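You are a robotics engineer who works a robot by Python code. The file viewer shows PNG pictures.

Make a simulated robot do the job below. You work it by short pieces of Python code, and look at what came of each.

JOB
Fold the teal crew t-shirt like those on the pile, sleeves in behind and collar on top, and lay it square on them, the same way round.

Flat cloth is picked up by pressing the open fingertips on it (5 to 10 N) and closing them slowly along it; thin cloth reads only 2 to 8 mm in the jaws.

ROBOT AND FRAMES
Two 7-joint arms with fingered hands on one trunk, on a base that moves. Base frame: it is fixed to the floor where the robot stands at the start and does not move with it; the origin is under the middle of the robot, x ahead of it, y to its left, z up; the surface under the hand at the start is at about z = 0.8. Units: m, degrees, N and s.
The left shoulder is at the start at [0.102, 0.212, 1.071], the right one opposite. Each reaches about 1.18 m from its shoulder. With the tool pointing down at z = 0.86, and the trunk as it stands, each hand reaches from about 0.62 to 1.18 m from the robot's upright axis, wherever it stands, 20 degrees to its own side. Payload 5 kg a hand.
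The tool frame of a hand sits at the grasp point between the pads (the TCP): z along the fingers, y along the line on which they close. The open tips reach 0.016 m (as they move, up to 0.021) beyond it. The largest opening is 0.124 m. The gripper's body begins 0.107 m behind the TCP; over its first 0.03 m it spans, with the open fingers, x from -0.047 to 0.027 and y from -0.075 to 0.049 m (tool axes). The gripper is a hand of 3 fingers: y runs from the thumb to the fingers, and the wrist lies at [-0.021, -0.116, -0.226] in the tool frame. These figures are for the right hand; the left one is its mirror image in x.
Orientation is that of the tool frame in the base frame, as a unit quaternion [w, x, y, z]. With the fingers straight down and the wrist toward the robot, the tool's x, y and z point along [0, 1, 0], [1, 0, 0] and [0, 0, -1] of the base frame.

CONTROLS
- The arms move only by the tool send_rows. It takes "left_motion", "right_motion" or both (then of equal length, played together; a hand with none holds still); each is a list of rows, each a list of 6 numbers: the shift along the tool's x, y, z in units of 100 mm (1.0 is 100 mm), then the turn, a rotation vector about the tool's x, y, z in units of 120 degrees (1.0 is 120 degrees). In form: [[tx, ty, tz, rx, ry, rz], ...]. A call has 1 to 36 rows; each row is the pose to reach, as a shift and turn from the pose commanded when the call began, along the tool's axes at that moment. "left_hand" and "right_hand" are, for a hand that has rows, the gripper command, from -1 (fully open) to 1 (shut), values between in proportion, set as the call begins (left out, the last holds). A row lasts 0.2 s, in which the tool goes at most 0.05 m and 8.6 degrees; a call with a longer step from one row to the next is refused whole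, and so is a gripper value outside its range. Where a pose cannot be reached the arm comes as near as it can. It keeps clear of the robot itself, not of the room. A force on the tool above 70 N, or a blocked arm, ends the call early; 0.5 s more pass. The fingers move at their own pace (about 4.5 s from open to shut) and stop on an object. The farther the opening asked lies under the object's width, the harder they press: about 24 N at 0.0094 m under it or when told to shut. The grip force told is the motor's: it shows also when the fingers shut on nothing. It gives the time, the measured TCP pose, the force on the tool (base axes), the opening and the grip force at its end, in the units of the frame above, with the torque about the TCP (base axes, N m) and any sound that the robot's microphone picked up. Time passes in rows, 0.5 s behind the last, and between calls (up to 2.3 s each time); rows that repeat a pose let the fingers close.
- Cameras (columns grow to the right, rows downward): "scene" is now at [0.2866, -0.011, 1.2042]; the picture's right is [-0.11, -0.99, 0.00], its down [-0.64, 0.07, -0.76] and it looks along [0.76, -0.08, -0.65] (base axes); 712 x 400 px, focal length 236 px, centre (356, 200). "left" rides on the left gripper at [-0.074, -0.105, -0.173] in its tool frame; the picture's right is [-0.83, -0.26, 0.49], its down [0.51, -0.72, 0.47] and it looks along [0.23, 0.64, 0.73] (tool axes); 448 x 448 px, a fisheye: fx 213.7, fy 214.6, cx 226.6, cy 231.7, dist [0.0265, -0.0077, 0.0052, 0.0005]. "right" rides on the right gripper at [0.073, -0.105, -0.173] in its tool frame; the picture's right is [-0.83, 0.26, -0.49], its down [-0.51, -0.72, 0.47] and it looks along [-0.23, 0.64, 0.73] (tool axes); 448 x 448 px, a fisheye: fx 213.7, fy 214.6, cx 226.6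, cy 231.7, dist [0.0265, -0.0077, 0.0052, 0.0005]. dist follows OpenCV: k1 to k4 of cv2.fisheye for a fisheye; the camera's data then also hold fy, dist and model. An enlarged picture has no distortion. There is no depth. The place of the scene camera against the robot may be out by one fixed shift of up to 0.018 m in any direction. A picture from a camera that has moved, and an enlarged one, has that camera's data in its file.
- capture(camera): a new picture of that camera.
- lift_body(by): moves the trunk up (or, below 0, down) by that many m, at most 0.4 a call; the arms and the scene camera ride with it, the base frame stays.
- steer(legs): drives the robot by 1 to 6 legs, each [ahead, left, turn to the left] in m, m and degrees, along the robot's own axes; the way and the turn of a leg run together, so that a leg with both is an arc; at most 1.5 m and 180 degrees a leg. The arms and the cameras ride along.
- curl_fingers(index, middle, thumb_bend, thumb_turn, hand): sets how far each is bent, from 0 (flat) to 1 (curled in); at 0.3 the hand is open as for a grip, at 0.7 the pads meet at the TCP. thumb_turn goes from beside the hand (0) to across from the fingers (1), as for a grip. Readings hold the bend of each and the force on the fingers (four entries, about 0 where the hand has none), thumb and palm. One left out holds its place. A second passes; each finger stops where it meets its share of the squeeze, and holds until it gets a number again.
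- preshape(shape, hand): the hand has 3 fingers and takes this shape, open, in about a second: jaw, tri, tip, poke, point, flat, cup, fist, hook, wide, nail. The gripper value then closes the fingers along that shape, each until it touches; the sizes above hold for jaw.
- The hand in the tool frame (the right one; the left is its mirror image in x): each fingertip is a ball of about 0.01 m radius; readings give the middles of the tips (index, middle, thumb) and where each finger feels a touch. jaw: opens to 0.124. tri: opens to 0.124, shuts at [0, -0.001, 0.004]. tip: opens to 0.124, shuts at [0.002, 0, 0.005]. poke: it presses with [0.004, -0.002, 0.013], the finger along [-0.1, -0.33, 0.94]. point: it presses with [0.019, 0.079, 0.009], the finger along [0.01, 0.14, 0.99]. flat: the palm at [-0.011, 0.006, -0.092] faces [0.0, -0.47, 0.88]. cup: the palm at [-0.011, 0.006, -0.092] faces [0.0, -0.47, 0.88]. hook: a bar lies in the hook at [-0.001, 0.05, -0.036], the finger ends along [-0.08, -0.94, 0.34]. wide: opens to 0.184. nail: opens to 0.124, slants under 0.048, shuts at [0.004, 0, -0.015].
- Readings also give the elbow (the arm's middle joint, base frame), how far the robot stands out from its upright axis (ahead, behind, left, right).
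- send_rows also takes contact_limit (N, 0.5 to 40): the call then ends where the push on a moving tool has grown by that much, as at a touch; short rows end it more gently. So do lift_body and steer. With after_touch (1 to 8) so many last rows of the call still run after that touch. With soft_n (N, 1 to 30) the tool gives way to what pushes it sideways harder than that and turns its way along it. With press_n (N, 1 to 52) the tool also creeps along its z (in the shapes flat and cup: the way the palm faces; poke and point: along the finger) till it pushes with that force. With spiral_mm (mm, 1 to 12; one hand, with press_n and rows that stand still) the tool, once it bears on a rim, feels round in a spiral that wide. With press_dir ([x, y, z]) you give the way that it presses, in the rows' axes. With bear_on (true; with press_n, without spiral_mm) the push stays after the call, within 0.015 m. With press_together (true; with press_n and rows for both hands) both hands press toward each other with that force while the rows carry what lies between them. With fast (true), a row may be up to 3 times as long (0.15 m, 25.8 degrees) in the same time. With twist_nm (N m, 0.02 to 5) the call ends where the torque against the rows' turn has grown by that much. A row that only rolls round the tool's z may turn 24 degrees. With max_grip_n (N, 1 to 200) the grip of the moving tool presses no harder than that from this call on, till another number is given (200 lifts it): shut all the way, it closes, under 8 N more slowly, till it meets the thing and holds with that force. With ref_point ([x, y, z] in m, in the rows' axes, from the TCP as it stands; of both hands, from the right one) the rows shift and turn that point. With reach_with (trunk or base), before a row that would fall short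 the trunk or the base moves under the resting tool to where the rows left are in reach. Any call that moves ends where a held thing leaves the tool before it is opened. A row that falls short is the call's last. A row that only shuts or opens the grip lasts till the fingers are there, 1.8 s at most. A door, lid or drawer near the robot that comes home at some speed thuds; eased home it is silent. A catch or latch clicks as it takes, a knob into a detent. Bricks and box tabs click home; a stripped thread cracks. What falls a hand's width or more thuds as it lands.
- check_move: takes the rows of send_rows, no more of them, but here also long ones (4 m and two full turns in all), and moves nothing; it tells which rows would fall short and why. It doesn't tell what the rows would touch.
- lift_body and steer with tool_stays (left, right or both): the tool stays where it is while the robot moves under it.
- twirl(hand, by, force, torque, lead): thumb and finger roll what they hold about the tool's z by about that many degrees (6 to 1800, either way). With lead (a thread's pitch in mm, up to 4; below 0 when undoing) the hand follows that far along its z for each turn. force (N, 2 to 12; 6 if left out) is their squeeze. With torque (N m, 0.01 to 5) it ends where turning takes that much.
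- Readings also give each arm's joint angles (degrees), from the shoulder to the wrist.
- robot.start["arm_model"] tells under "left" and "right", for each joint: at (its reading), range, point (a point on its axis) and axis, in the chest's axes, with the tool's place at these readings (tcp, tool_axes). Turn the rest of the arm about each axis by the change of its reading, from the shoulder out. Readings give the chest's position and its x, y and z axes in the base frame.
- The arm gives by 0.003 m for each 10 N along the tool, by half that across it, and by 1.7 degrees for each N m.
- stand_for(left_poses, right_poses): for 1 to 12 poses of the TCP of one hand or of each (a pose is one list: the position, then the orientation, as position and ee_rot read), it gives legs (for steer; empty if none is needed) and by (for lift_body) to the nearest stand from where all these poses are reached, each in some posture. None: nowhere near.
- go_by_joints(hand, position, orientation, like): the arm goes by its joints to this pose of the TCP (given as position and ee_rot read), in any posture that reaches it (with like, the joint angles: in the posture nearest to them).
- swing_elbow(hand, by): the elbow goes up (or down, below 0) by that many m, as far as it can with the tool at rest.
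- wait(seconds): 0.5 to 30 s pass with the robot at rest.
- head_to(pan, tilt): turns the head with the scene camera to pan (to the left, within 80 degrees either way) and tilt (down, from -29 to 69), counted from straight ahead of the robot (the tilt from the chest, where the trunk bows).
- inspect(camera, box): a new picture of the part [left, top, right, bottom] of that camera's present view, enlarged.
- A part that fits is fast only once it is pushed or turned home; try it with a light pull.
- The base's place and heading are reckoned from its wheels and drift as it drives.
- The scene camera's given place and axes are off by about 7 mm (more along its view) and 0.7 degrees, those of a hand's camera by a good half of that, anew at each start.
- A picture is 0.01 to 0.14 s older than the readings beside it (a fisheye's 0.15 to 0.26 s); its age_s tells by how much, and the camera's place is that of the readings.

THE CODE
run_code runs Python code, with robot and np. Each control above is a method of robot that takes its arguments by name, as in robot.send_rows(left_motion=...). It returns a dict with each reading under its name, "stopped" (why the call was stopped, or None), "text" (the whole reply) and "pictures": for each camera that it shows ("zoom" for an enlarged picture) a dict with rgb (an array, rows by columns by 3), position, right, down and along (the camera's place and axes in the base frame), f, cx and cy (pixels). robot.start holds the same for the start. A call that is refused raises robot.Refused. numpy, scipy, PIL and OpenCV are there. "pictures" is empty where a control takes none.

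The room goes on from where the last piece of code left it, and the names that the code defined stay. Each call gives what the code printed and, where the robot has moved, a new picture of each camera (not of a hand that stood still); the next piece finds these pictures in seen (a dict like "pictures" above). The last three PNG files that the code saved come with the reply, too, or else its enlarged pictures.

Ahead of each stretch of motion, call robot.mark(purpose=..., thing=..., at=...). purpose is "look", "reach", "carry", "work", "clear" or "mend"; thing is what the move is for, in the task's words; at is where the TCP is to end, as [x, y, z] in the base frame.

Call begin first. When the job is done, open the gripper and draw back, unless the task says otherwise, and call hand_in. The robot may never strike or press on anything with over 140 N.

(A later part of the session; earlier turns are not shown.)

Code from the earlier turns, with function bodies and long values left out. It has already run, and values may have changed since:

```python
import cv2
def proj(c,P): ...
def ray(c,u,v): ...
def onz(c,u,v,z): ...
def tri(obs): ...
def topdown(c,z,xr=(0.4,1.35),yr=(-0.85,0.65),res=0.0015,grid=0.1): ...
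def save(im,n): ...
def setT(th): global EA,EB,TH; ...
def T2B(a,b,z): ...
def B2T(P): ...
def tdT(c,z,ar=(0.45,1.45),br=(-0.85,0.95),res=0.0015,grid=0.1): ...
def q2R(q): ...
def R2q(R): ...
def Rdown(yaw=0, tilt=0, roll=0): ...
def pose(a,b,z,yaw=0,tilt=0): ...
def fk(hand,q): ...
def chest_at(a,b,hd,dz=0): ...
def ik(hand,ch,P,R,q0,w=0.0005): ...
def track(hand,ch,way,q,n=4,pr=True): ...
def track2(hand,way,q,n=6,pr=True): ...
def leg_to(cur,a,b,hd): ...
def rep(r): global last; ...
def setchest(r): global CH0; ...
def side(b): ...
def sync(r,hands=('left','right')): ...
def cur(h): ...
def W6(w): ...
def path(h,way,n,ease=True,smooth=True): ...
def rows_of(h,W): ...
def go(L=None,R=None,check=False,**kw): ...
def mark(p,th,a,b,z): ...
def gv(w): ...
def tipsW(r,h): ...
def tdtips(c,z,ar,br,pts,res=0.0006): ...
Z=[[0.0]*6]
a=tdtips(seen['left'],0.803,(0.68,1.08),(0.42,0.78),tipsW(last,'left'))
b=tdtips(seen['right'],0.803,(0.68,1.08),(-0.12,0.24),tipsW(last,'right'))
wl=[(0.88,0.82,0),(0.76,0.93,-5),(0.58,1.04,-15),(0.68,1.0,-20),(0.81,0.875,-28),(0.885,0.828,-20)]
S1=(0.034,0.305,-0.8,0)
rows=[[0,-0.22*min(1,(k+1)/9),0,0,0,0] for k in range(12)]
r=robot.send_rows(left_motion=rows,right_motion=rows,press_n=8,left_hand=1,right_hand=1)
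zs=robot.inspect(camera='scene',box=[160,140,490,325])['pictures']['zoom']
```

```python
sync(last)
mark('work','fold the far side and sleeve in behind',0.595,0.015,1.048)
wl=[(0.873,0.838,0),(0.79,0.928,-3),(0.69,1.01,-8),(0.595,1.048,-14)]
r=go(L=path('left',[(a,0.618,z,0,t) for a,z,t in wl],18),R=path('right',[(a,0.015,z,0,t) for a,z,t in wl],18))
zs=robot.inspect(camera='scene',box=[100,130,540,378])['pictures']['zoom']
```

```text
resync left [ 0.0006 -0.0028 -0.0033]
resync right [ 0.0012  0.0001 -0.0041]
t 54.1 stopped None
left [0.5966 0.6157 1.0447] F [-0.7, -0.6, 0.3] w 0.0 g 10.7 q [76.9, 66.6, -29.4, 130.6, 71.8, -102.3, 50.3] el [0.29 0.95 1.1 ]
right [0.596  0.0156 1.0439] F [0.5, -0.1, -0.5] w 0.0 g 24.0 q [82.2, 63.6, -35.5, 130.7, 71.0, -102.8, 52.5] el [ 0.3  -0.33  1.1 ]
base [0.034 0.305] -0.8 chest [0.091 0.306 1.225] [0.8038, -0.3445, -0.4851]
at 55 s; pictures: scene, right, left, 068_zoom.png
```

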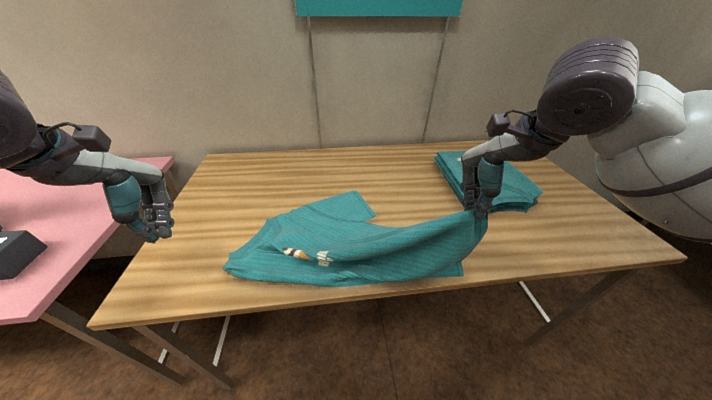

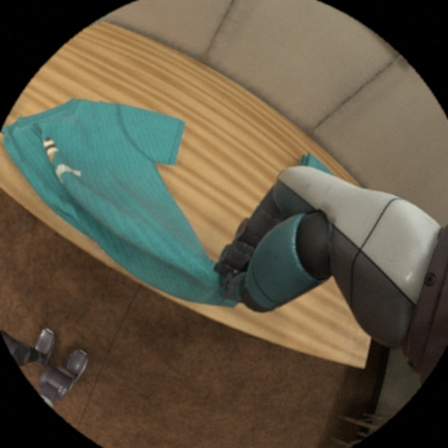

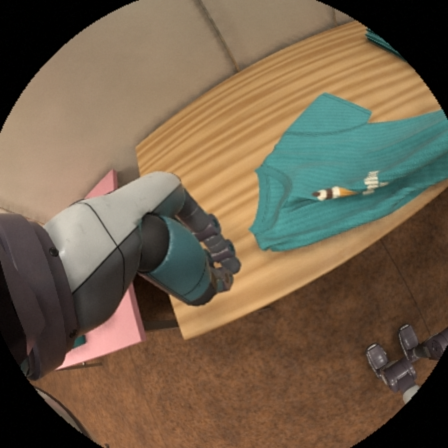

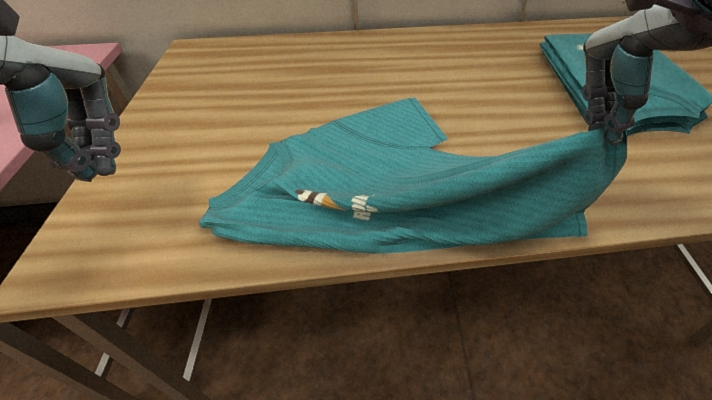

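```python
print(r['text'])
zl=robot.inspect(camera='left',box=[230,80,448,298])['pictures']['zoom']
zf=robot.inspect(camera='scene',box=[90,160,200,260])['pictures']['zoom']
save(tdT(zs,0.808,ar=(0.5,1.15),br=(-0.1,0.8),res=0.001,grid=0.05),'a.png')
save(tdT(seen['left'],0.808,ar=(0.5,1.15),br=(-0.1,0.8),res=0.001,grid=0.05),'b.png'); save(zf['rgb'],'c.png')
```

```text
time: 54.1
left_position: [0.7868, 0.3405, 1.0447]
left_ee_rot: [-0.104, 0.823, 0.554, -0.067]
left_ft_force: [-0.7, -0.6, 0.3]
left_moment: [0.11, -0.12, 0.04]
left_gripper_width: 0.0
left_finger_force: 10.7
left_shape: jaw
left_bend: [0.69, 0.71, 0.68, 1.0]
left_finger forces: [0.0, 0.0, 0.0, 0.2, 0.1, 0.0]
left_fingertips: [[-0.0118, 0.0064, 0.0063], [0.0162, 0.005, 0.0049], [0.0021, -0.0091, 0.0006]]
left_joint angles: [76.9, 66.6, -29.4, 130.6, 71.8, -102.3, 50.3]
left_elbow: [0.631, 0.7642, 1.099]
right_position: [0.5566, -0.2137, 1.0439]
right_ee_rot: [-0.1, 0.826, 0.55, -0.07]
right_ft_force: [0.5, -0.1, -0.5]
right_moment: [0.05, 0.02, 0.03]
right_gripper_width: 0.0
right_finger_force: 24.0
right_shape: jaw
right_bend: [0.7, 0.7, 0.7, 1.0]
right_finger forces: [0.0, 0.0, 0.1, 0.0, 0.1, 0.0]
right_fingertips: [[0.0082, 0.0044, 0.005], [-0.0167, 0.0068, 0.0045], [-0.004, -0.0101, 0.0029]]
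right_joint angles: [82.2, 63.6, -35.5, 130.7, 71.0, -102.8, 52.5]
right_elbow: [0.155, -0.419, 1.1001]
left joints allow a turn about the tool's z of: [220.0, -130.0]
right joints allow a turn about the tool's z of: [130.0, -220.0]
trunk travel left (down, up): [-0.41, 0.154]
robot x, y, heading: [0.1478, 0.2692, -23.3]
stands out: [0.65, 0.27, 0.74, 0.72]
chest position: [0.2012, 0.248, 1.2247]
chest axes: [[0.8038, -0.3445, -0.4851], [0.3939, 0.9191, 0.0], [0.4459, -0.1911, 0.8745]]
head pan, tilt: [-6.1, 40.4]
at 55 s; pictures: a.png, b.png, c.png
```

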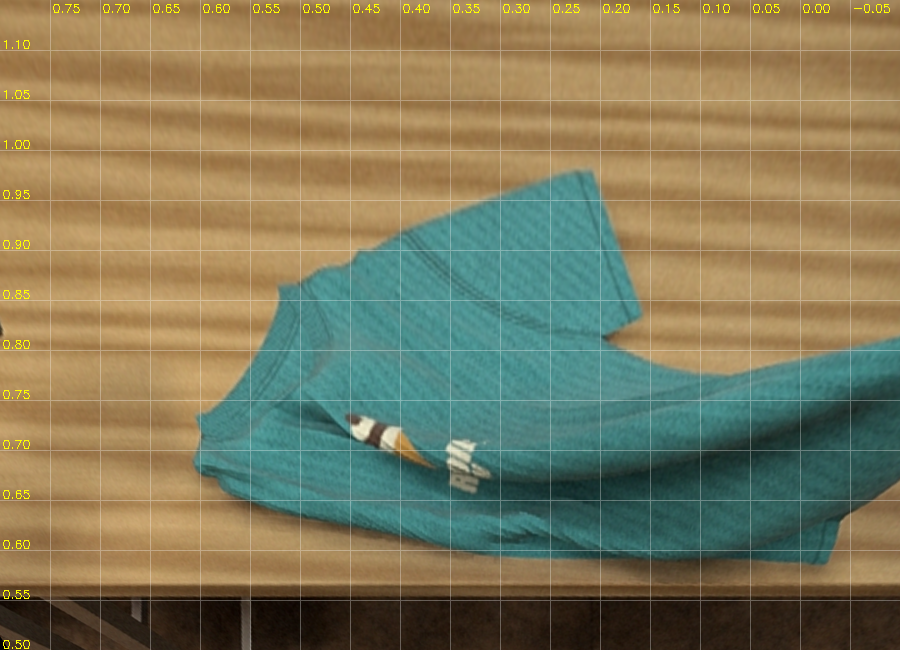

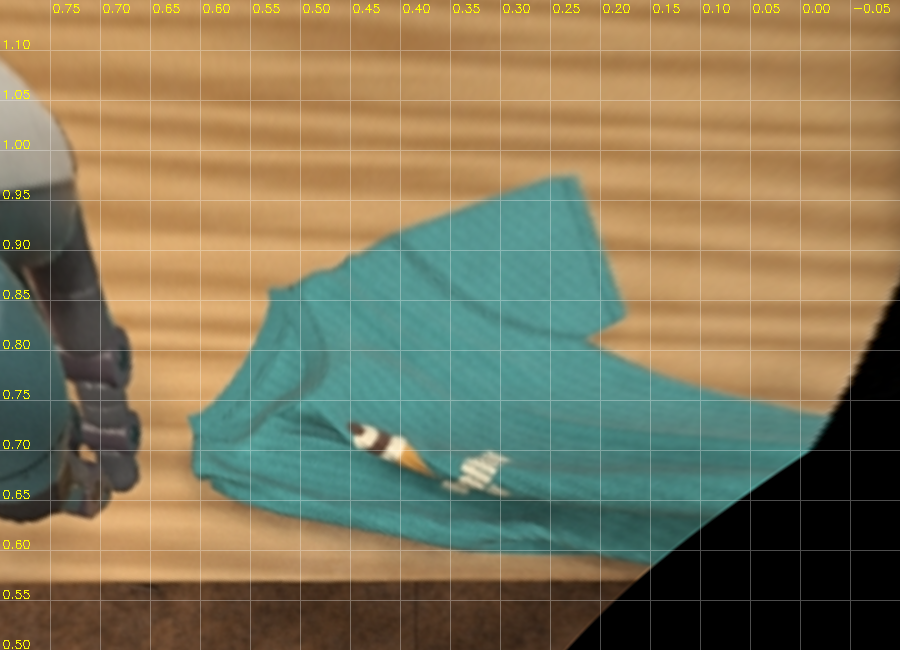

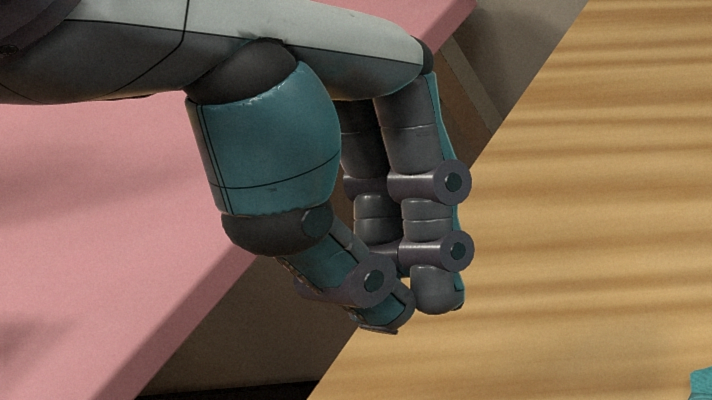

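```python
def enh(im,g=2.5):
    f=im.astype(float); m=np.median(f[im.shape[0]//3:2*im.shape[0]//3,im.shape[1]//3:2*im.shape[1]//3].reshape(-1,3),0)
    f=cv2.GaussianBlur(f,(0,0),1.2)
    return np.clip((f-m)*g+m,0,255).astype(np.uint8)
za=robot.inspect(camera='scene',box=[215,185,385,290])['pictures']['zoom']
zb=robot.inspect(camera='left',box=[240,90,400,255])['pictures']['zoom']
zc=robot.inspect(camera='right',box=[0,80,190,270])['pictures']['zoom']
save(np.vstack([za['rgb'],enh(za['rgb'])]),'a.png');save(np.hstack([zb['rgb'],enh(zb['rgb'])]),'b.png');save(np.hstack([zc['rgb'],enh(zc['rgb'])]),'c.png')
```

```text
at 55 s; pictures: a.png, b.png, c.png
```

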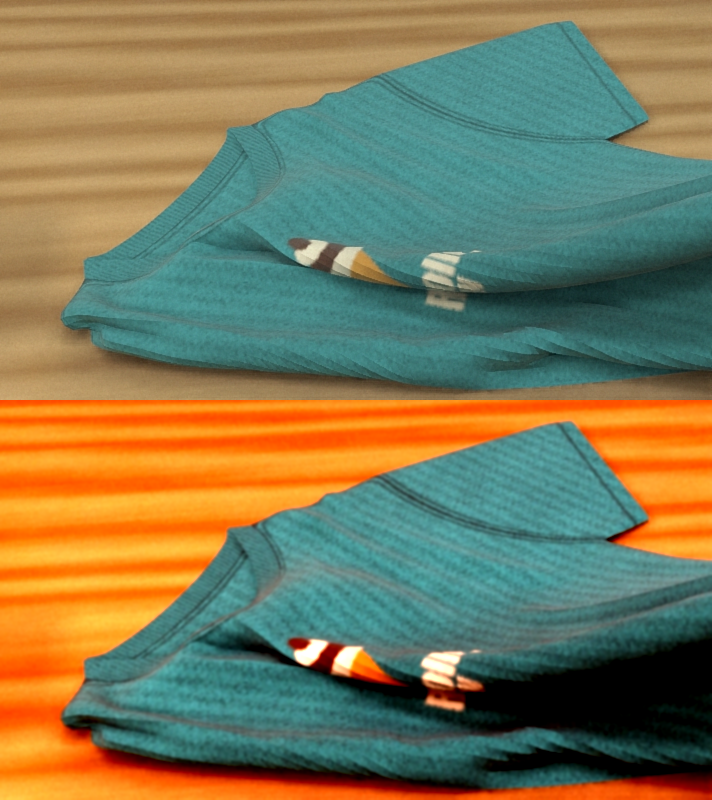

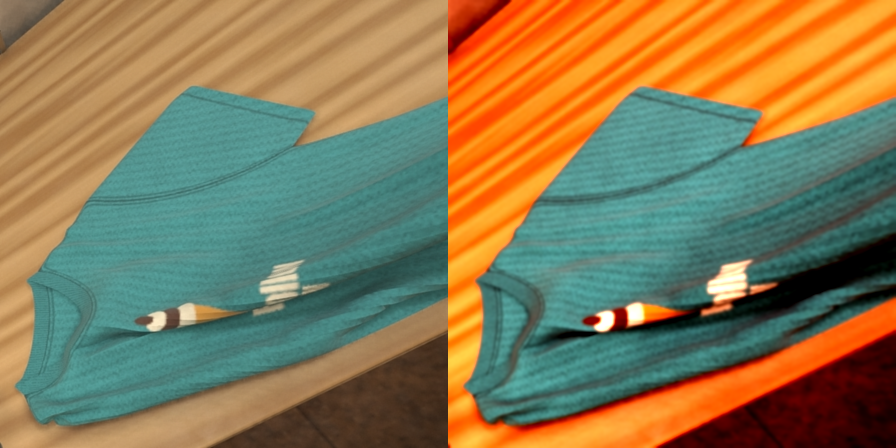

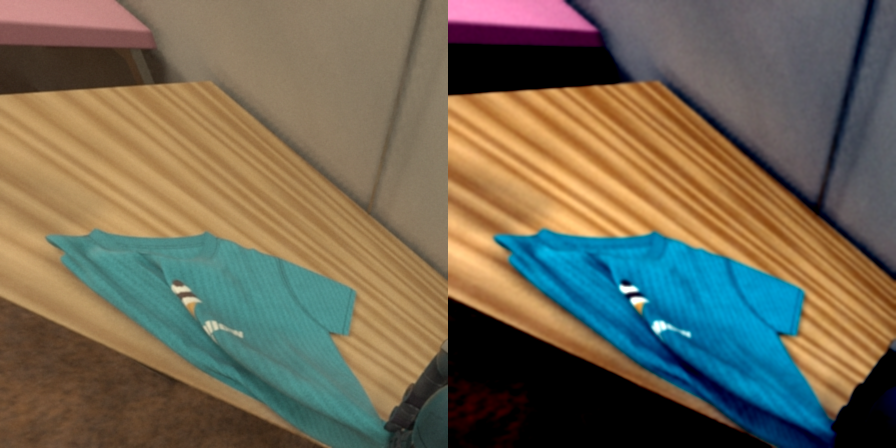

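```python
mark('mend','teal crew t-shirt, far shoulder',0.863,0.42,0.817)
r=go(L=path('left',[(0.76,0.52,0.97,-25,-5),(0.863,0.42,0.86,-45,0)],13),left_hand=gv(0.062))
c=robot.capture(camera='left')['pictures']['left']
save(tdtips(c,0.805,(0.68,1.05),(0.22,0.62),tipsW(r,'left')),'a.png'); print(r['left_fingertips'])
```

```text
t 58.0 stopped None
left [0.8628 0.4207 0.8596] F [0.2, -0.2, 0.7] w 0.0616 g 0.1 q [79.7, 34.6, -45.6, 90.7, 61.0, -70.4, -6.1] el [0.45 0.76 0.98]
right [0.5967 0.0157 1.0439] F [0.1, -0.1, -0.7] w 0.0 g 23.5 q [82.2, 63.5, -35.5, 130.6, 71.0, -102.8, 52.5] el [ 0.3  -0.33  1.1 ]
base [0.034 0.305] -0.8 chest [0.091 0.306 1.225] [0.8038, -0.3443, -0.4852]
[[-0.0088, 0.0403, 0.0053], [0.0163, 0.04, 0.0047], [-0.0001, -0.0429, 0.004]]
at 58 s; pictures: scene, left, a.png
```

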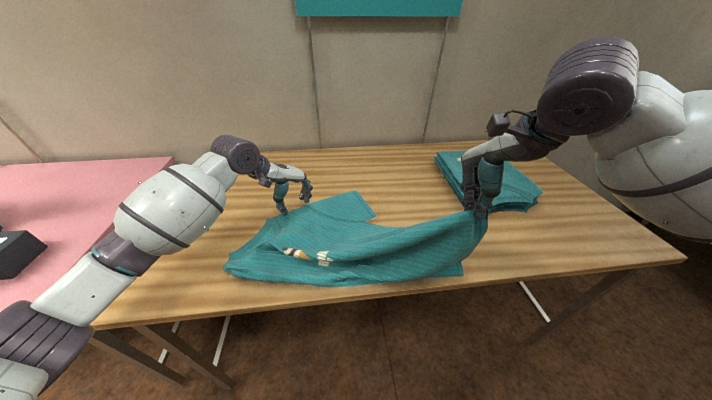

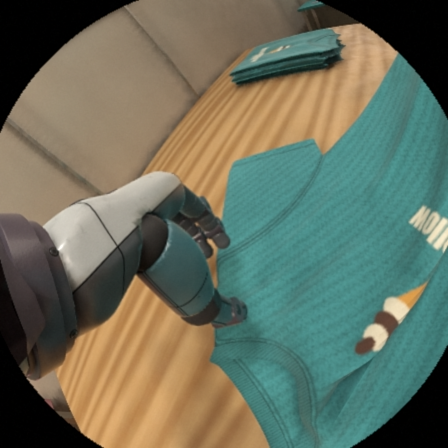

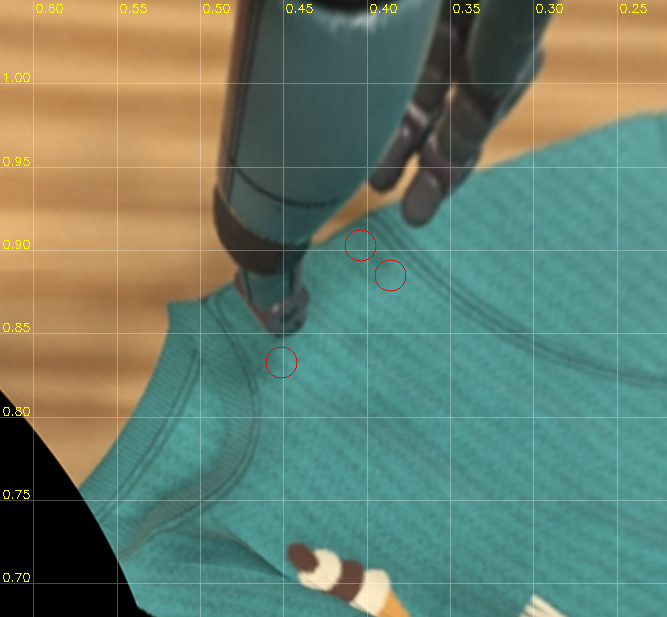

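```python
r=go(L=path('left',[(0.864,0.42,0.824,-45,0)],4))
r=robot.send_rows(left_motion=Z*7,press_n=8); rep(r)
r=robot.send_rows(left_motion=Z*8,press_n=8,left_hand=1); rep(r); print(r['left_fingertips'],r['left_bend'])
zl=robot.inspect(camera='left',box=[170,200,310,340])
```

```text
t 59.2 stopped None
left [0.8638 0.4205 0.8229] F [0.1, -0.3, 0.3] w 0.0616 g 0.1 q [77.4, 34.1, -46.0, 89.1, 59.8, -67.6, -7.5] el [0.44 0.76 0.96]
right [0.5966 0.0157 1.0439] F [0.3, 0.1, -0.7] w 0.0 g 23.9 q [82.2, 63.5, -35.5, 130.6, 71.0, -102.8, 52.5] el [ 0.3  -0.33  1.1 ]
base [0.034 0.305] -0.8 chest [0.091 0.306 1.225] [0.8037, -0.3445, -0.4851]
t 60.8 stopped None
left [0.8637 0.42   0.8142] F [0.2, 1.1, 8.0] w 0.0619 g 0.1 q [76.8, 33.9, -46.0, 88.7, 59.5, -66.7, -7.9] el [0.44 0.76 0.96]
right [0.5959 0.0155 1.0441] F [0.3, 0.2, -0.6] w 0.0 g 23.6 q [82.2, 63.5, -35.5, 130.6, 71.0, -102.8, 52.5] el [ 0.3  -0.33  1.1 ]
base [0.034 0.305] -0.8 chest [0.09  0.306 1.225] [0.8041, -0.3445, -0.4845]
t 65.5 stopped None
left [0.864  0.4202 0.815 ] F [1.2, -0.2, 8.0] w 0.0 g 24.2 q [76.9, 33.9, -46.0, 88.7, 59.5, -66.8, -7.9] el [0.44 0.76 0.96]
right [0.596  0.0155 1.0443] F [0.3, 0.0, -0.7] w 0.0 g 23.9 q [82.2, 63.5, -35.5, 130.6, 71.0, -102.8, 52.5] el [ 0.3  -0.33  1.1 ]
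base [0.034 0.305] -0.8 chest [0.09  0.306 1.225] [0.8041, -0.3445, -0.4846]
[[-0.011, 0.0076, 0.0058], [0.0172, 0.004, 0.0058], [-0.0009, -0.0152, 0.0038]] [0.7, 0.71, 0.69, 1.0]
at 66 s; pictures: scene, left, 081_zoom.png
```

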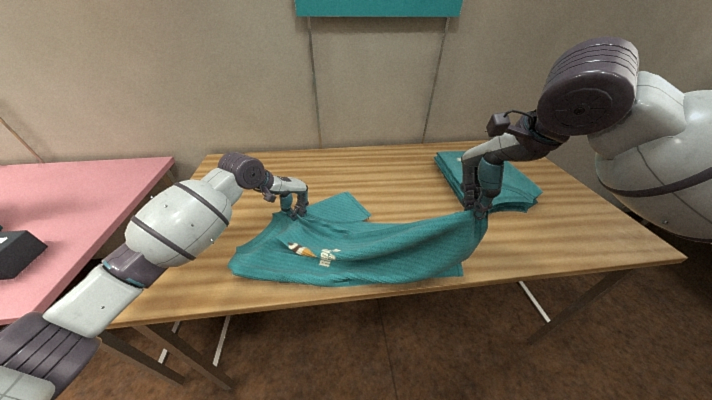

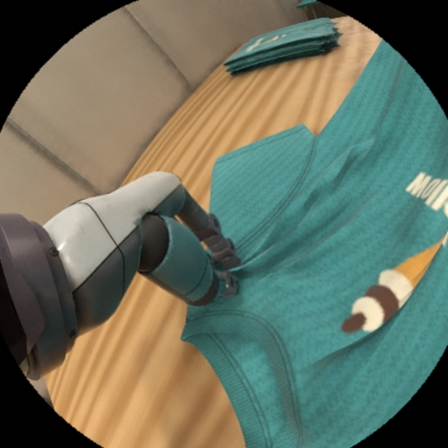

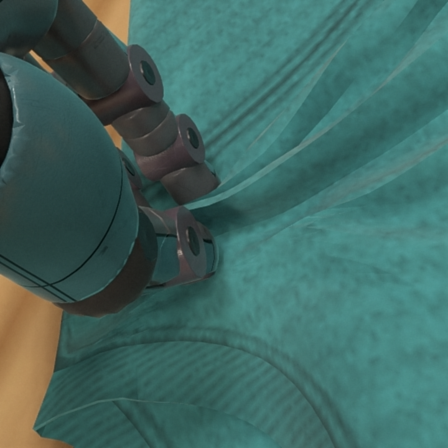

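```python
sync(last,('left',))
mark('mend','teal crew t-shirt, far shoulder',0.596,0.61,1.045)
r=go(L=path('left',[(0.856,0.432,0.85,-42,0),(0.79,0.52,0.915,-25,-4)],9)); print(r['left_fingertips'])
zs=robot.inspect(camera='scene',box=[180,140,480,310])['pictures']['zoom']
```

```text
resync left [-0.0006 -0.0001 -0.0044]
t 67.8 stopped None
left [0.7895 0.5197 0.9106] F [-0.3, -0.6, 0.2] w 0.0 g 23.4 q [75.1, 46.3, -39.3, 107.1, 55.5, -80.1, 17.3] el [0.38 0.84 0.99]
right [0.5967 0.0157 1.0441] F [0.5, 0.2, -0.3] w 0.0 g 23.8 q [82.2, 63.5, -35.5, 130.6, 71.1, -102.8, 52.5] el [ 0.3  -0.33  1.1 ]
base [0.034 0.305] -0.8 chest [0.091 0.306 1.225] [0.8038, -0.3445, -0.4851]
[[-0.0109, 0.0064, 0.0047], [0.0172, 0.004, 0.0058], [-0.0003, -0.0149, 0.0047]]
at 69 s; pictures: scene, left, 084_zoom.png
```

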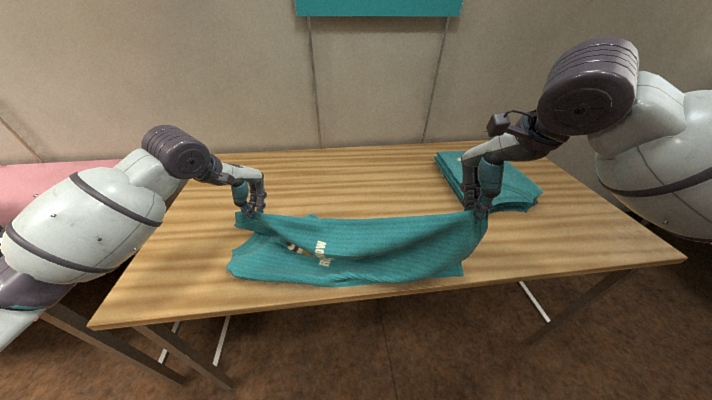

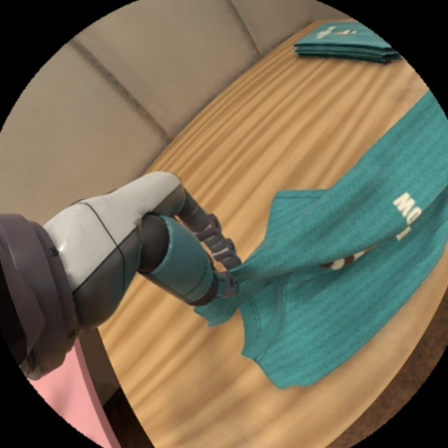

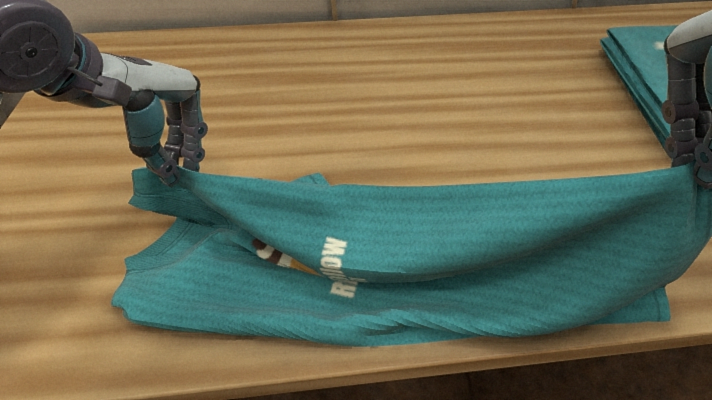

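```python
r=go(L=path('left',[(0.69,0.585,1.0,-10,-10),(0.60,0.608,1.047,0,-14)],10)); print(r['left_fingertips'])
zs=robot.inspect(camera='scene',box=[100,130,540,378])['pictures']['zoom']
cr=robot.capture(camera='right')['pictures']['right']
save(zs['rgb'],'a.png'); save(cr['rgb'],'b.png')
```

```text
t 71.2 stopped None
left [0.6003 0.6073 1.0477] F [-1.2, -1.8, 0.0] w 0.0 g 24.2 q [79.3, 66.0, -32.1, 130.5, 71.5, -102.1, 51.3] el [0.3  0.94 1.1 ]
right [0.5967 0.0159 1.0442] F [0.3, 1.2, -0.5] w 0.0 g 24.3 q [82.1, 63.6, -35.5, 130.6, 71.0, -102.7, 52.5] el [ 0.3  -0.33  1.1 ]
base [0.034 0.305] -0.8 chest [0.091 0.306 1.226] [0.8043, -0.3447, -0.484]
[[-0.011, 0.0064, 0.0058], [0.0172, 0.004, 0.0058], [0.0012, -0.0155, 0.0035]]
at 73 s; pictures: scene, left, a.png, b.png
```

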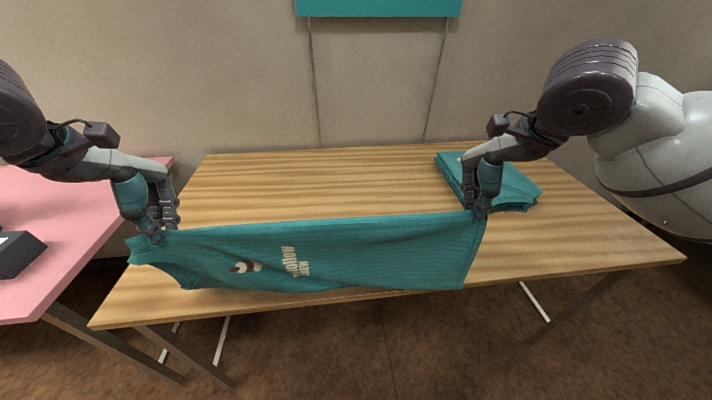

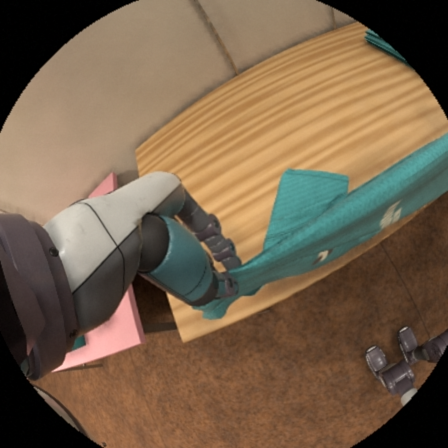

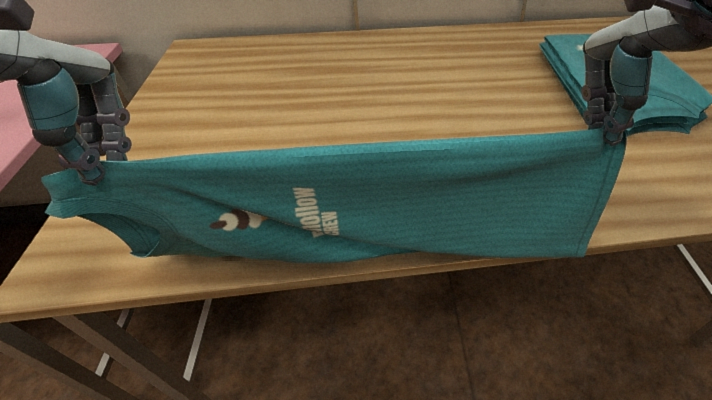

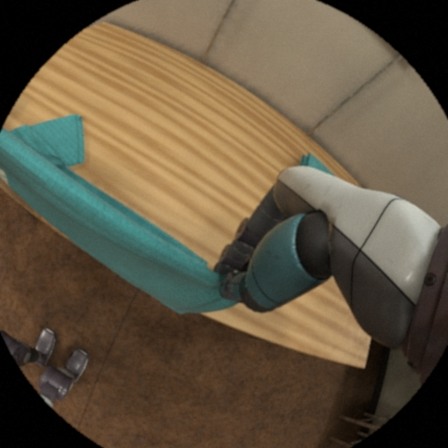

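```python
zl=robot.inspect(camera='left',box=[220,140,380,300])['pictures']['zoom']
zr=robot.inspect(camera='right',box=[0,95,130,225])['pictures']['zoom']
cl=seen['left']
for n,obs in dict(tip=[(cl,287,170),(cr,80,115)],cuff=[(cl,348,177),(cr,84,164)]).items():
    P,e=tri(obs); print(n,np.round(B2T(P),3),e)
print('hem bottom',B2T(onz(zs,585,257,0.81)),tri([(zs,585,257),(cr,181,313)]), B2T(tri([(zs,585,257),(cr,181,313)])[0]))
print('near shoulder',B2T(onz(zs,135,256,0.83)),B2T(onz(zs,135,256,0.86)),'mid',B2T(onz(zs,320,262,0.81)))
save(np.hstack([zl['rgb'],zr['rgb']]),'a.png')
save(tdT(cl,0.805,ar=(0.5,1.0),br=(0.1,0.8),res=0.001,grid=0.05),'b.png')
```

```text
tip [0.821 0.455 0.806] [array([-0.4, -0.6]), array([-0.3,  0.6])]
cuff [0.724 0.344 0.794] [array([0.7, 1.2]), array([ 0.7, -1.1])]
hem bottom [ 0.54996163 -0.00490205  0.81      ] (array([ 0.50515378, -0.21863057,  0.80701101]), [array([1.6, 0.5]), array([-0.6, -1. ])]) [ 0.55036753 -0.00867433  0.80701101]
near shoulder [0.62036858 0.67060025 0.83      ] [0.60104534 0.64918904 0.86      ] mid [0.58970355 0.4003094  0.81      ]
at 75 s; pictures: a.png, b.png
```

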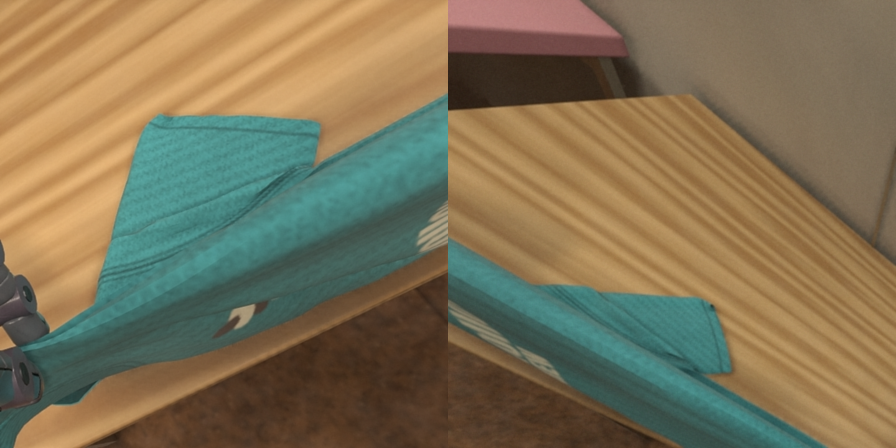

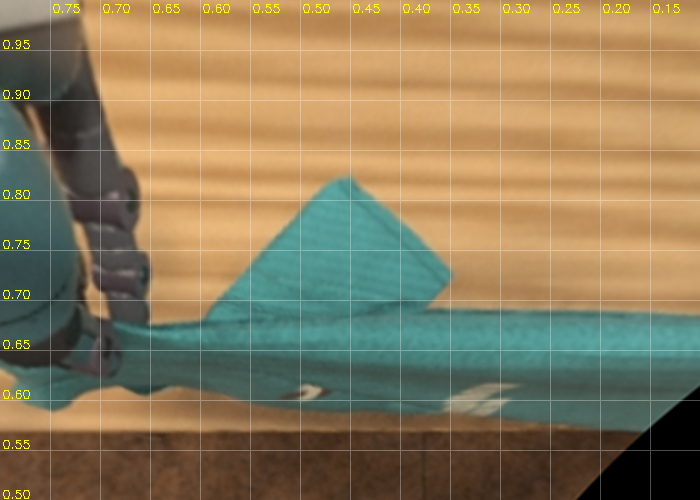

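```python
mark('work','fold the far side and sleeve in behind',0.84,0.016,0.83)
wL=[(0.604,0.606,1.03,0,-19),(0.635,0.606,1.018,0,-22),(0.69,0.606,0.998,0,-24),(0.735,0.606,0.947,0,-27),(0.768,0.606,0.897,0,-28)]
wR=[(0.602,0.016,1.03,0,-19),(0.63,0.016,1.018,0,-22),(0.675,0.016,0.998,0,-24),(0.715,0.016,0.947,0,-27),(0.743,0.016,0.897,0,-28)]
L=path('left',wL,16);R=path('right',wR,16)
c=go(L=L,R=R,check=True)
if 'every row' in c['text']:
    r=go(L=L,R=R); print(r['left_fingertips'],r['right_fingertips'])
    zs=robot.inspect(camera='scene',box=[160,160,490,345])['pictures']['zoom']
```

```text
every row is in reach
left fingertips at the last pose, as now bent (base frame): [[0.94, 0.255, 0.89], [0.949, 0.282, 0.89], [0.928, 0.273, 0.901]]
right fingertips at the last pose, as now bent (base frame): [[0.698, -0.263, 0.89], [0.69, -0.286, 0.889], [0.682, -0.27, 0.899]]
t 78.3 stopped None
left [0.7679 0.6061 0.8973] F [-1.9, -1.9, 0.6] w 0.0 g 23.9 q [84.8, 48.7, -48.5, 95.5, 63.3, -98.2, 35.5] el [0.41 0.86 1.05]
right [0.7435 0.016  0.8969] F [0.5, 1.1, -0.2] w 0.0 g 23.8 q [85.3, 48.8, -50.6, 99.1, 64.3, -98.1, 38.2] el [ 0.39 -0.25  1.05]
base [0.034 0.305] -0.8 chest [0.091 0.306 1.225] [0.8038, -0.3444, -0.485]
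[[-0.011, 0.0064, 0.0058], [0.0172, 0.004, 0.0058], [0.0012, -0.0155, 0.0035]] [[0.0077, 0.005, 0.006], [-0.0167, 0.0068, 0.0045], [-0.0045, -0.0098, 0.002]]
at 79 s; pictures: scene, right, left, 094_zoom.png
```

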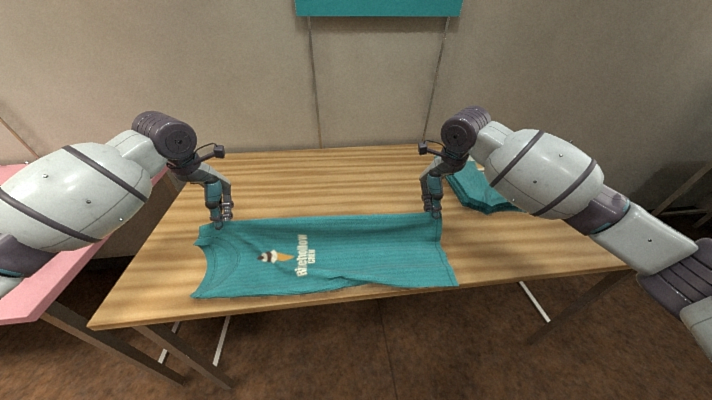

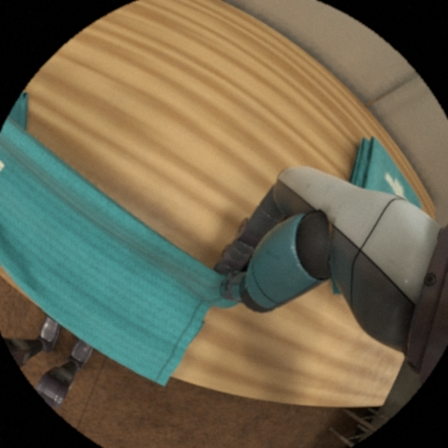

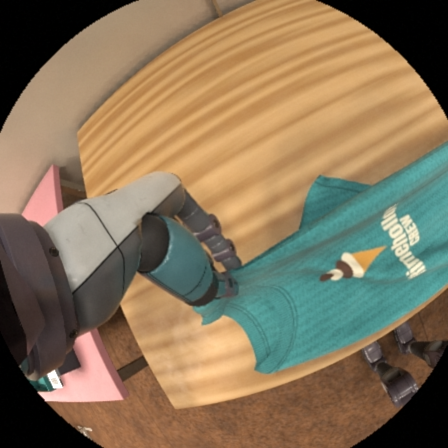

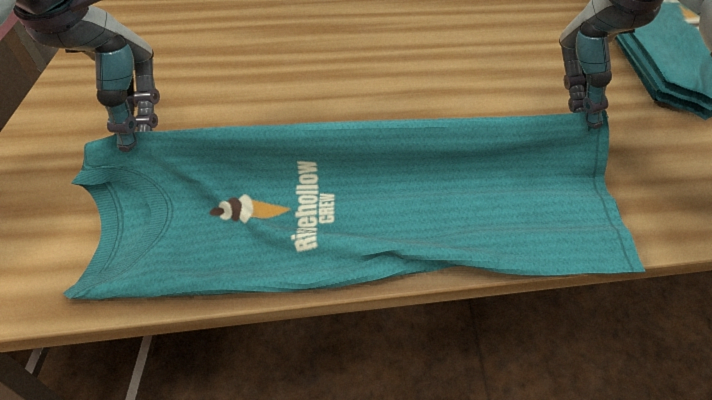

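```python
print('tip seen',B2T(onz(seen['left'],320,178,0.805)))
wL=[(0.802,0.606,0.875,0,-28),(0.83,0.606,0.861,0,-28),(0.862,0.606,0.843,0,-25)]
wR=[(0.773,0.016,0.874,0,-28),(0.80,0.016,0.86,0,-28),(0.828,0.016,0.842,0,-25)]
r=go(L=path('left',wL,8),R=path('right',wR,8))
zs=robot.inspect(camera='scene',box=[160,160,490,345])['pictures']['zoom']
save(zs['rgb'],'a.png')
save(tdT(zs,0.81,ar=(0.5,1.0),br=(-0.1,0.8),res=0.001,grid=0.05),'b.png')
a=tdT(r['pictures']['left'],0.81,ar=(0.5,1.0),br=(0.3,0.8),res=0.001,grid=0.05); b=tdT(r['pictures']['right'],0.81,ar=(0.5,1.0),br=(-0.1,0.3),res=0.001,grid=0.05)
save(np.hstack([a,b]),'c.png')
```

```text
tip seen [0.82120474 0.45091179 0.805     ]
t 80.8 stopped None
left [0.8613 0.6061 0.8433] F [-2.1, -2.2, 0.4] w 0.0 g 24.1 q [86.9, 40.4, -50.5, 78.4, 57.1, -90.3, 27.3] el [0.45 0.8  1.03]
right [0.8277 0.0166 0.8415] F [0.7, 1.1, 0.1] w 0.0 g 23.7 q [86.1, 41.5, -52.5, 84.4, 58.0, -90.7, 31.1] el [ 0.43 -0.21  1.03]
base [0.034 0.305] -0.8 chest [0.091 0.306 1.225] [0.8039, -0.3445, -0.4848]
Traceback (most recent call last):
  File "code39", line 9, in <module>
    a=tdT(r['pictures']['left'],0.81,ar=(0.5,1.0),br=(0.3,0.8),res=0.001,grid=0.05); b=tdT(r['pictures']['right'],0.81,ar=(0.5,1.0),br=(-0.1,0.3),res=0.001,grid=0.05)
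          ~~~~~~~~~~~~~^^^^^^^^
KeyError: 'left'
at 81 s; pictures: scene, right, left, a.png, b.png
```

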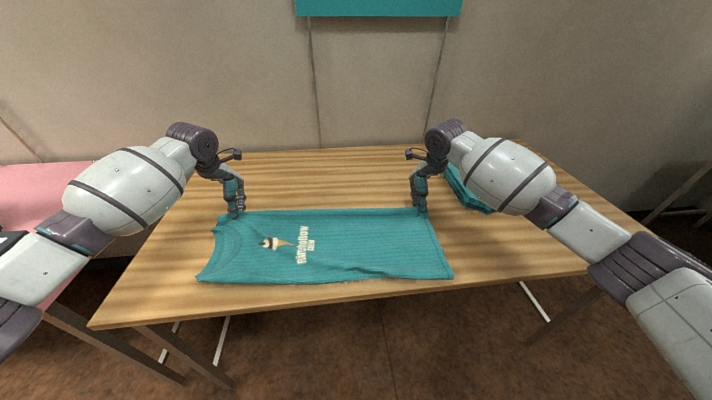

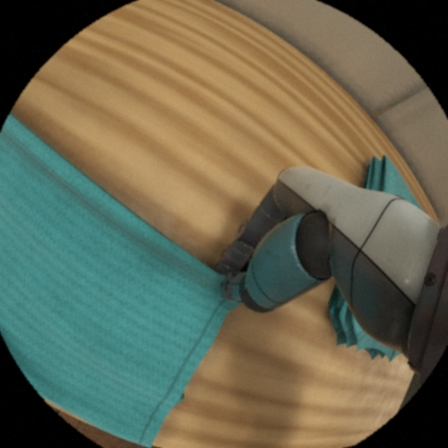

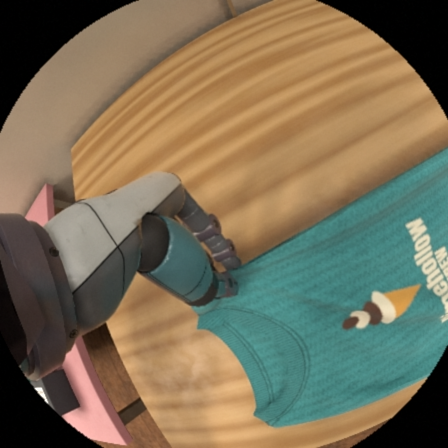

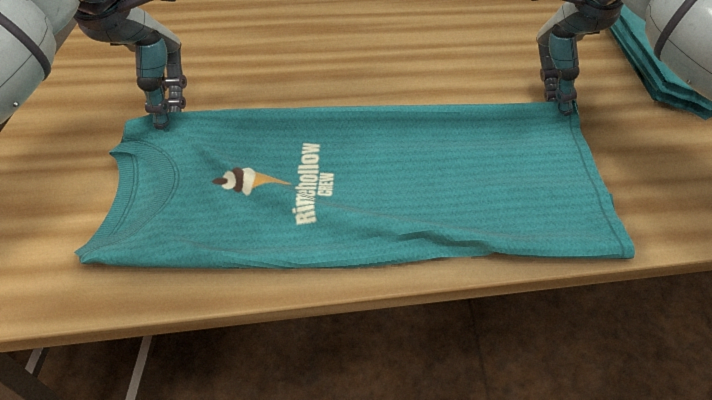

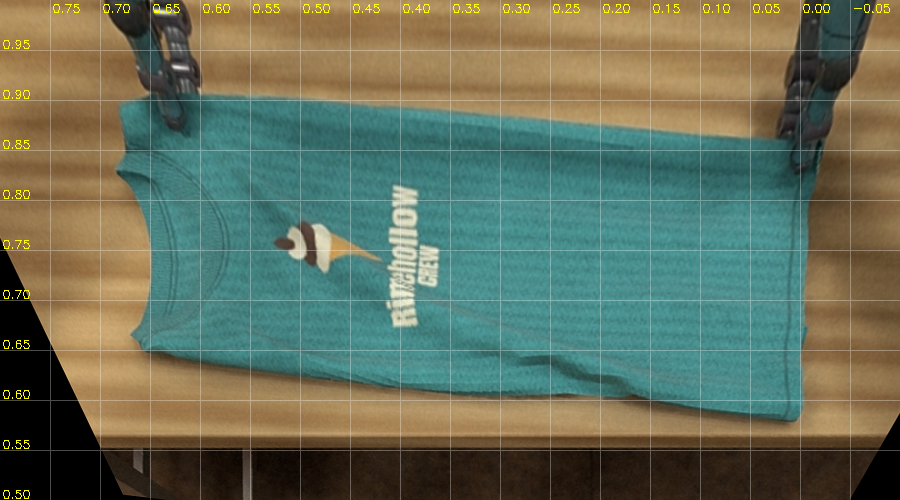

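```python
r=go(L=path('left',[(0.93,0.599,0.834,-8,-22)],7),R=path('right',[(0.836,0.017,0.833,-8,-22)],7))
zs=robot.inspect(camera='scene',box=[160,160,490,345])['pictures']['zoom']
save(zs['rgb'],'a.png')
save(tdT(zs,0.81,ar=(0.5,1.05),br=(-0.1,0.8),res=0.001,grid=0.05),'b.png')
```

```text
t 83.1 stopped None
left [0.9296 0.5995 0.8345] F [-1.9, -2.0, 0.7] w 0.0 g 24.1 q [91.6, 34.0, -52.5, 64.7, 56.4, -83.7, 13.9] el [0.49 0.76 1.04]
right [0.8359 0.0175 0.8332] F [0.2, 0.6, -0.2] w 0.0 g 23.9 q [85.4, 42.1, -53.0, 85.9, 54.7, -88.8, 39.8] el [ 0.43 -0.21  1.02]
base [0.034 0.305] -0.8 chest [0.091 0.306 1.224] [0.8033, -0.3441, -0.4861]
at 83 s; pictures: scene, right, left, a.png, b.png
```

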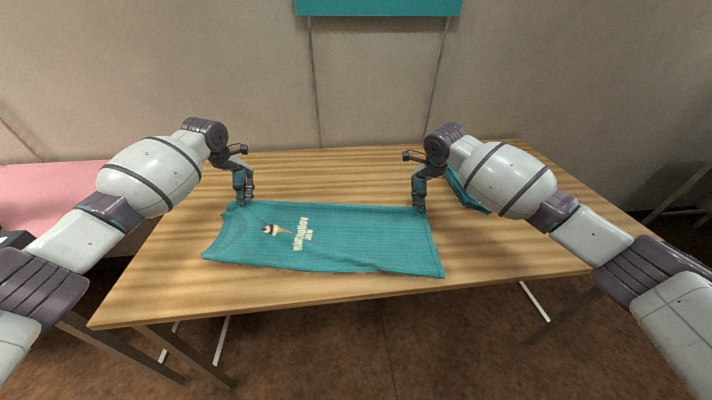

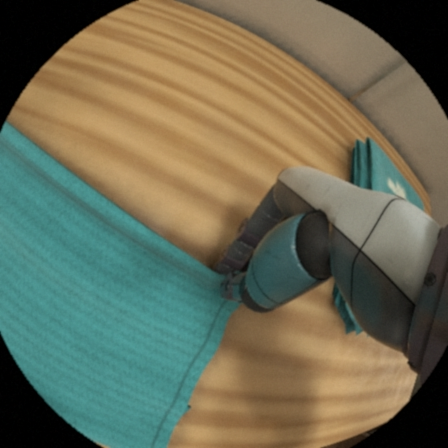

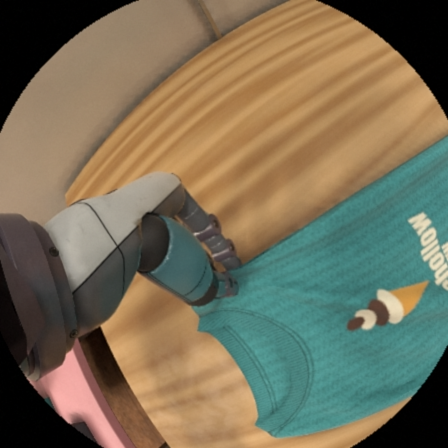

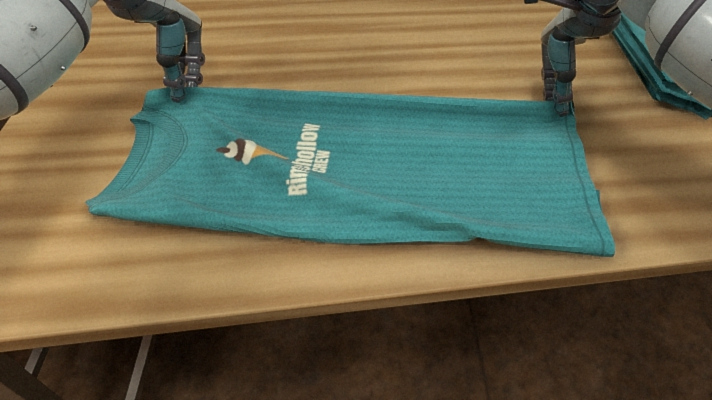

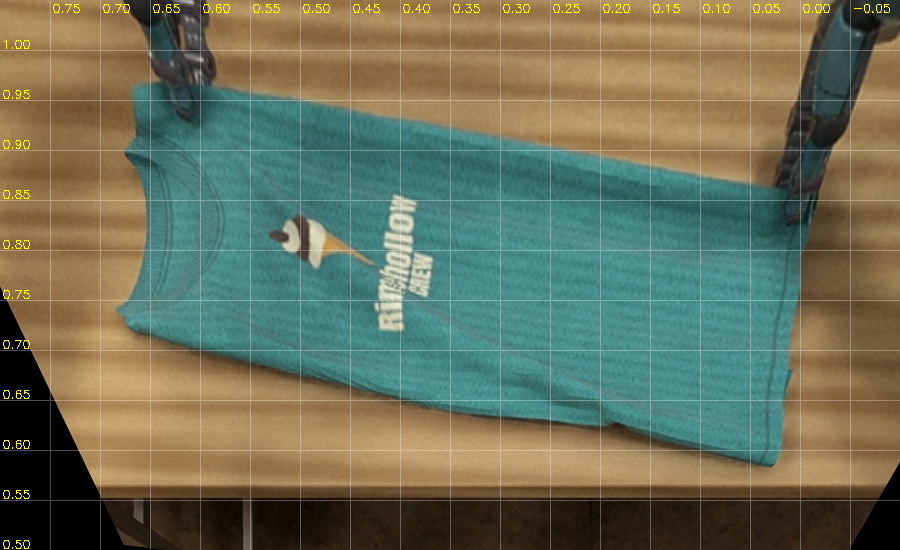

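```python
mark('clear','teal crew t-shirt, far fold',0.86,0.014,0.90)
r=robot.send_rows(left_motion=Z*6,right_motion=Z*6,left_hand=gv(0.034),right_hand=gv(0.034)); rep(r)
r=go(L=path('left',[(0.947,0.597,0.875,-8,-20),(0.95,0.58,0.95,-20,-10)],7),R=path('right',[(0.853,0.014,0.875,-8,-20),(0.85,0.02,0.95,-15,-10)],7))
zs=robot.inspect(camera='scene',box=[160,160,490,345])['pictures']['zoom']
save(zs['rgb'],'a.png')
save(tdT(zs,0.81,ar=(0.5,1.05),br=(-0.1,0.8),res=0.001,grid=0.05),'b.png')
```

```text
t 85.2 stopped None
left [0.9295 0.6001 0.8343] F [-1.1, -0.8, 0.9] w 0.0349 g 0.1 q [91.6, 34.0, -52.5, 64.7, 56.4, -83.7, 13.9] el [0.49 0.76 1.04]
right [0.8357 0.0175 0.8321] F [-0.2, -0.3, -0.1] w 0.0355 g 0.1 q [85.3, 42.1, -53.0, 85.8, 54.7, -88.7, 39.8] el [ 0.43 -0.21  1.02]
base [0.034 0.305] -0.8 chest [0.091 0.306 1.224] [0.8032, -0.3442, -0.4862]
t 87.1 stopped None
left [0.9491 0.5808 0.9505] F [-0.3, -0.6, 0.4] w 0.0349 g 0.0 q [95.0, 36.9, -48.7, 72.9, 60.1, -80.9, 5.4] el [0.49 0.78 1.07]
right [0.8505 0.0208 0.9503] F [-0.3, -0.4, 0.2] w 0.0353 g 0.0 q [90.2, 44.5, -50.6, 95.5, 48.9, -92.7, 50.8] el [ 0.43 -0.23  1.06]
base [0.034 0.305] -0.8 chest [0.091 0.306 1.224] [0.8036, -0.3445, -0.4852]
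at 87 s; pictures: scene, right, left, a.png, b.png
```

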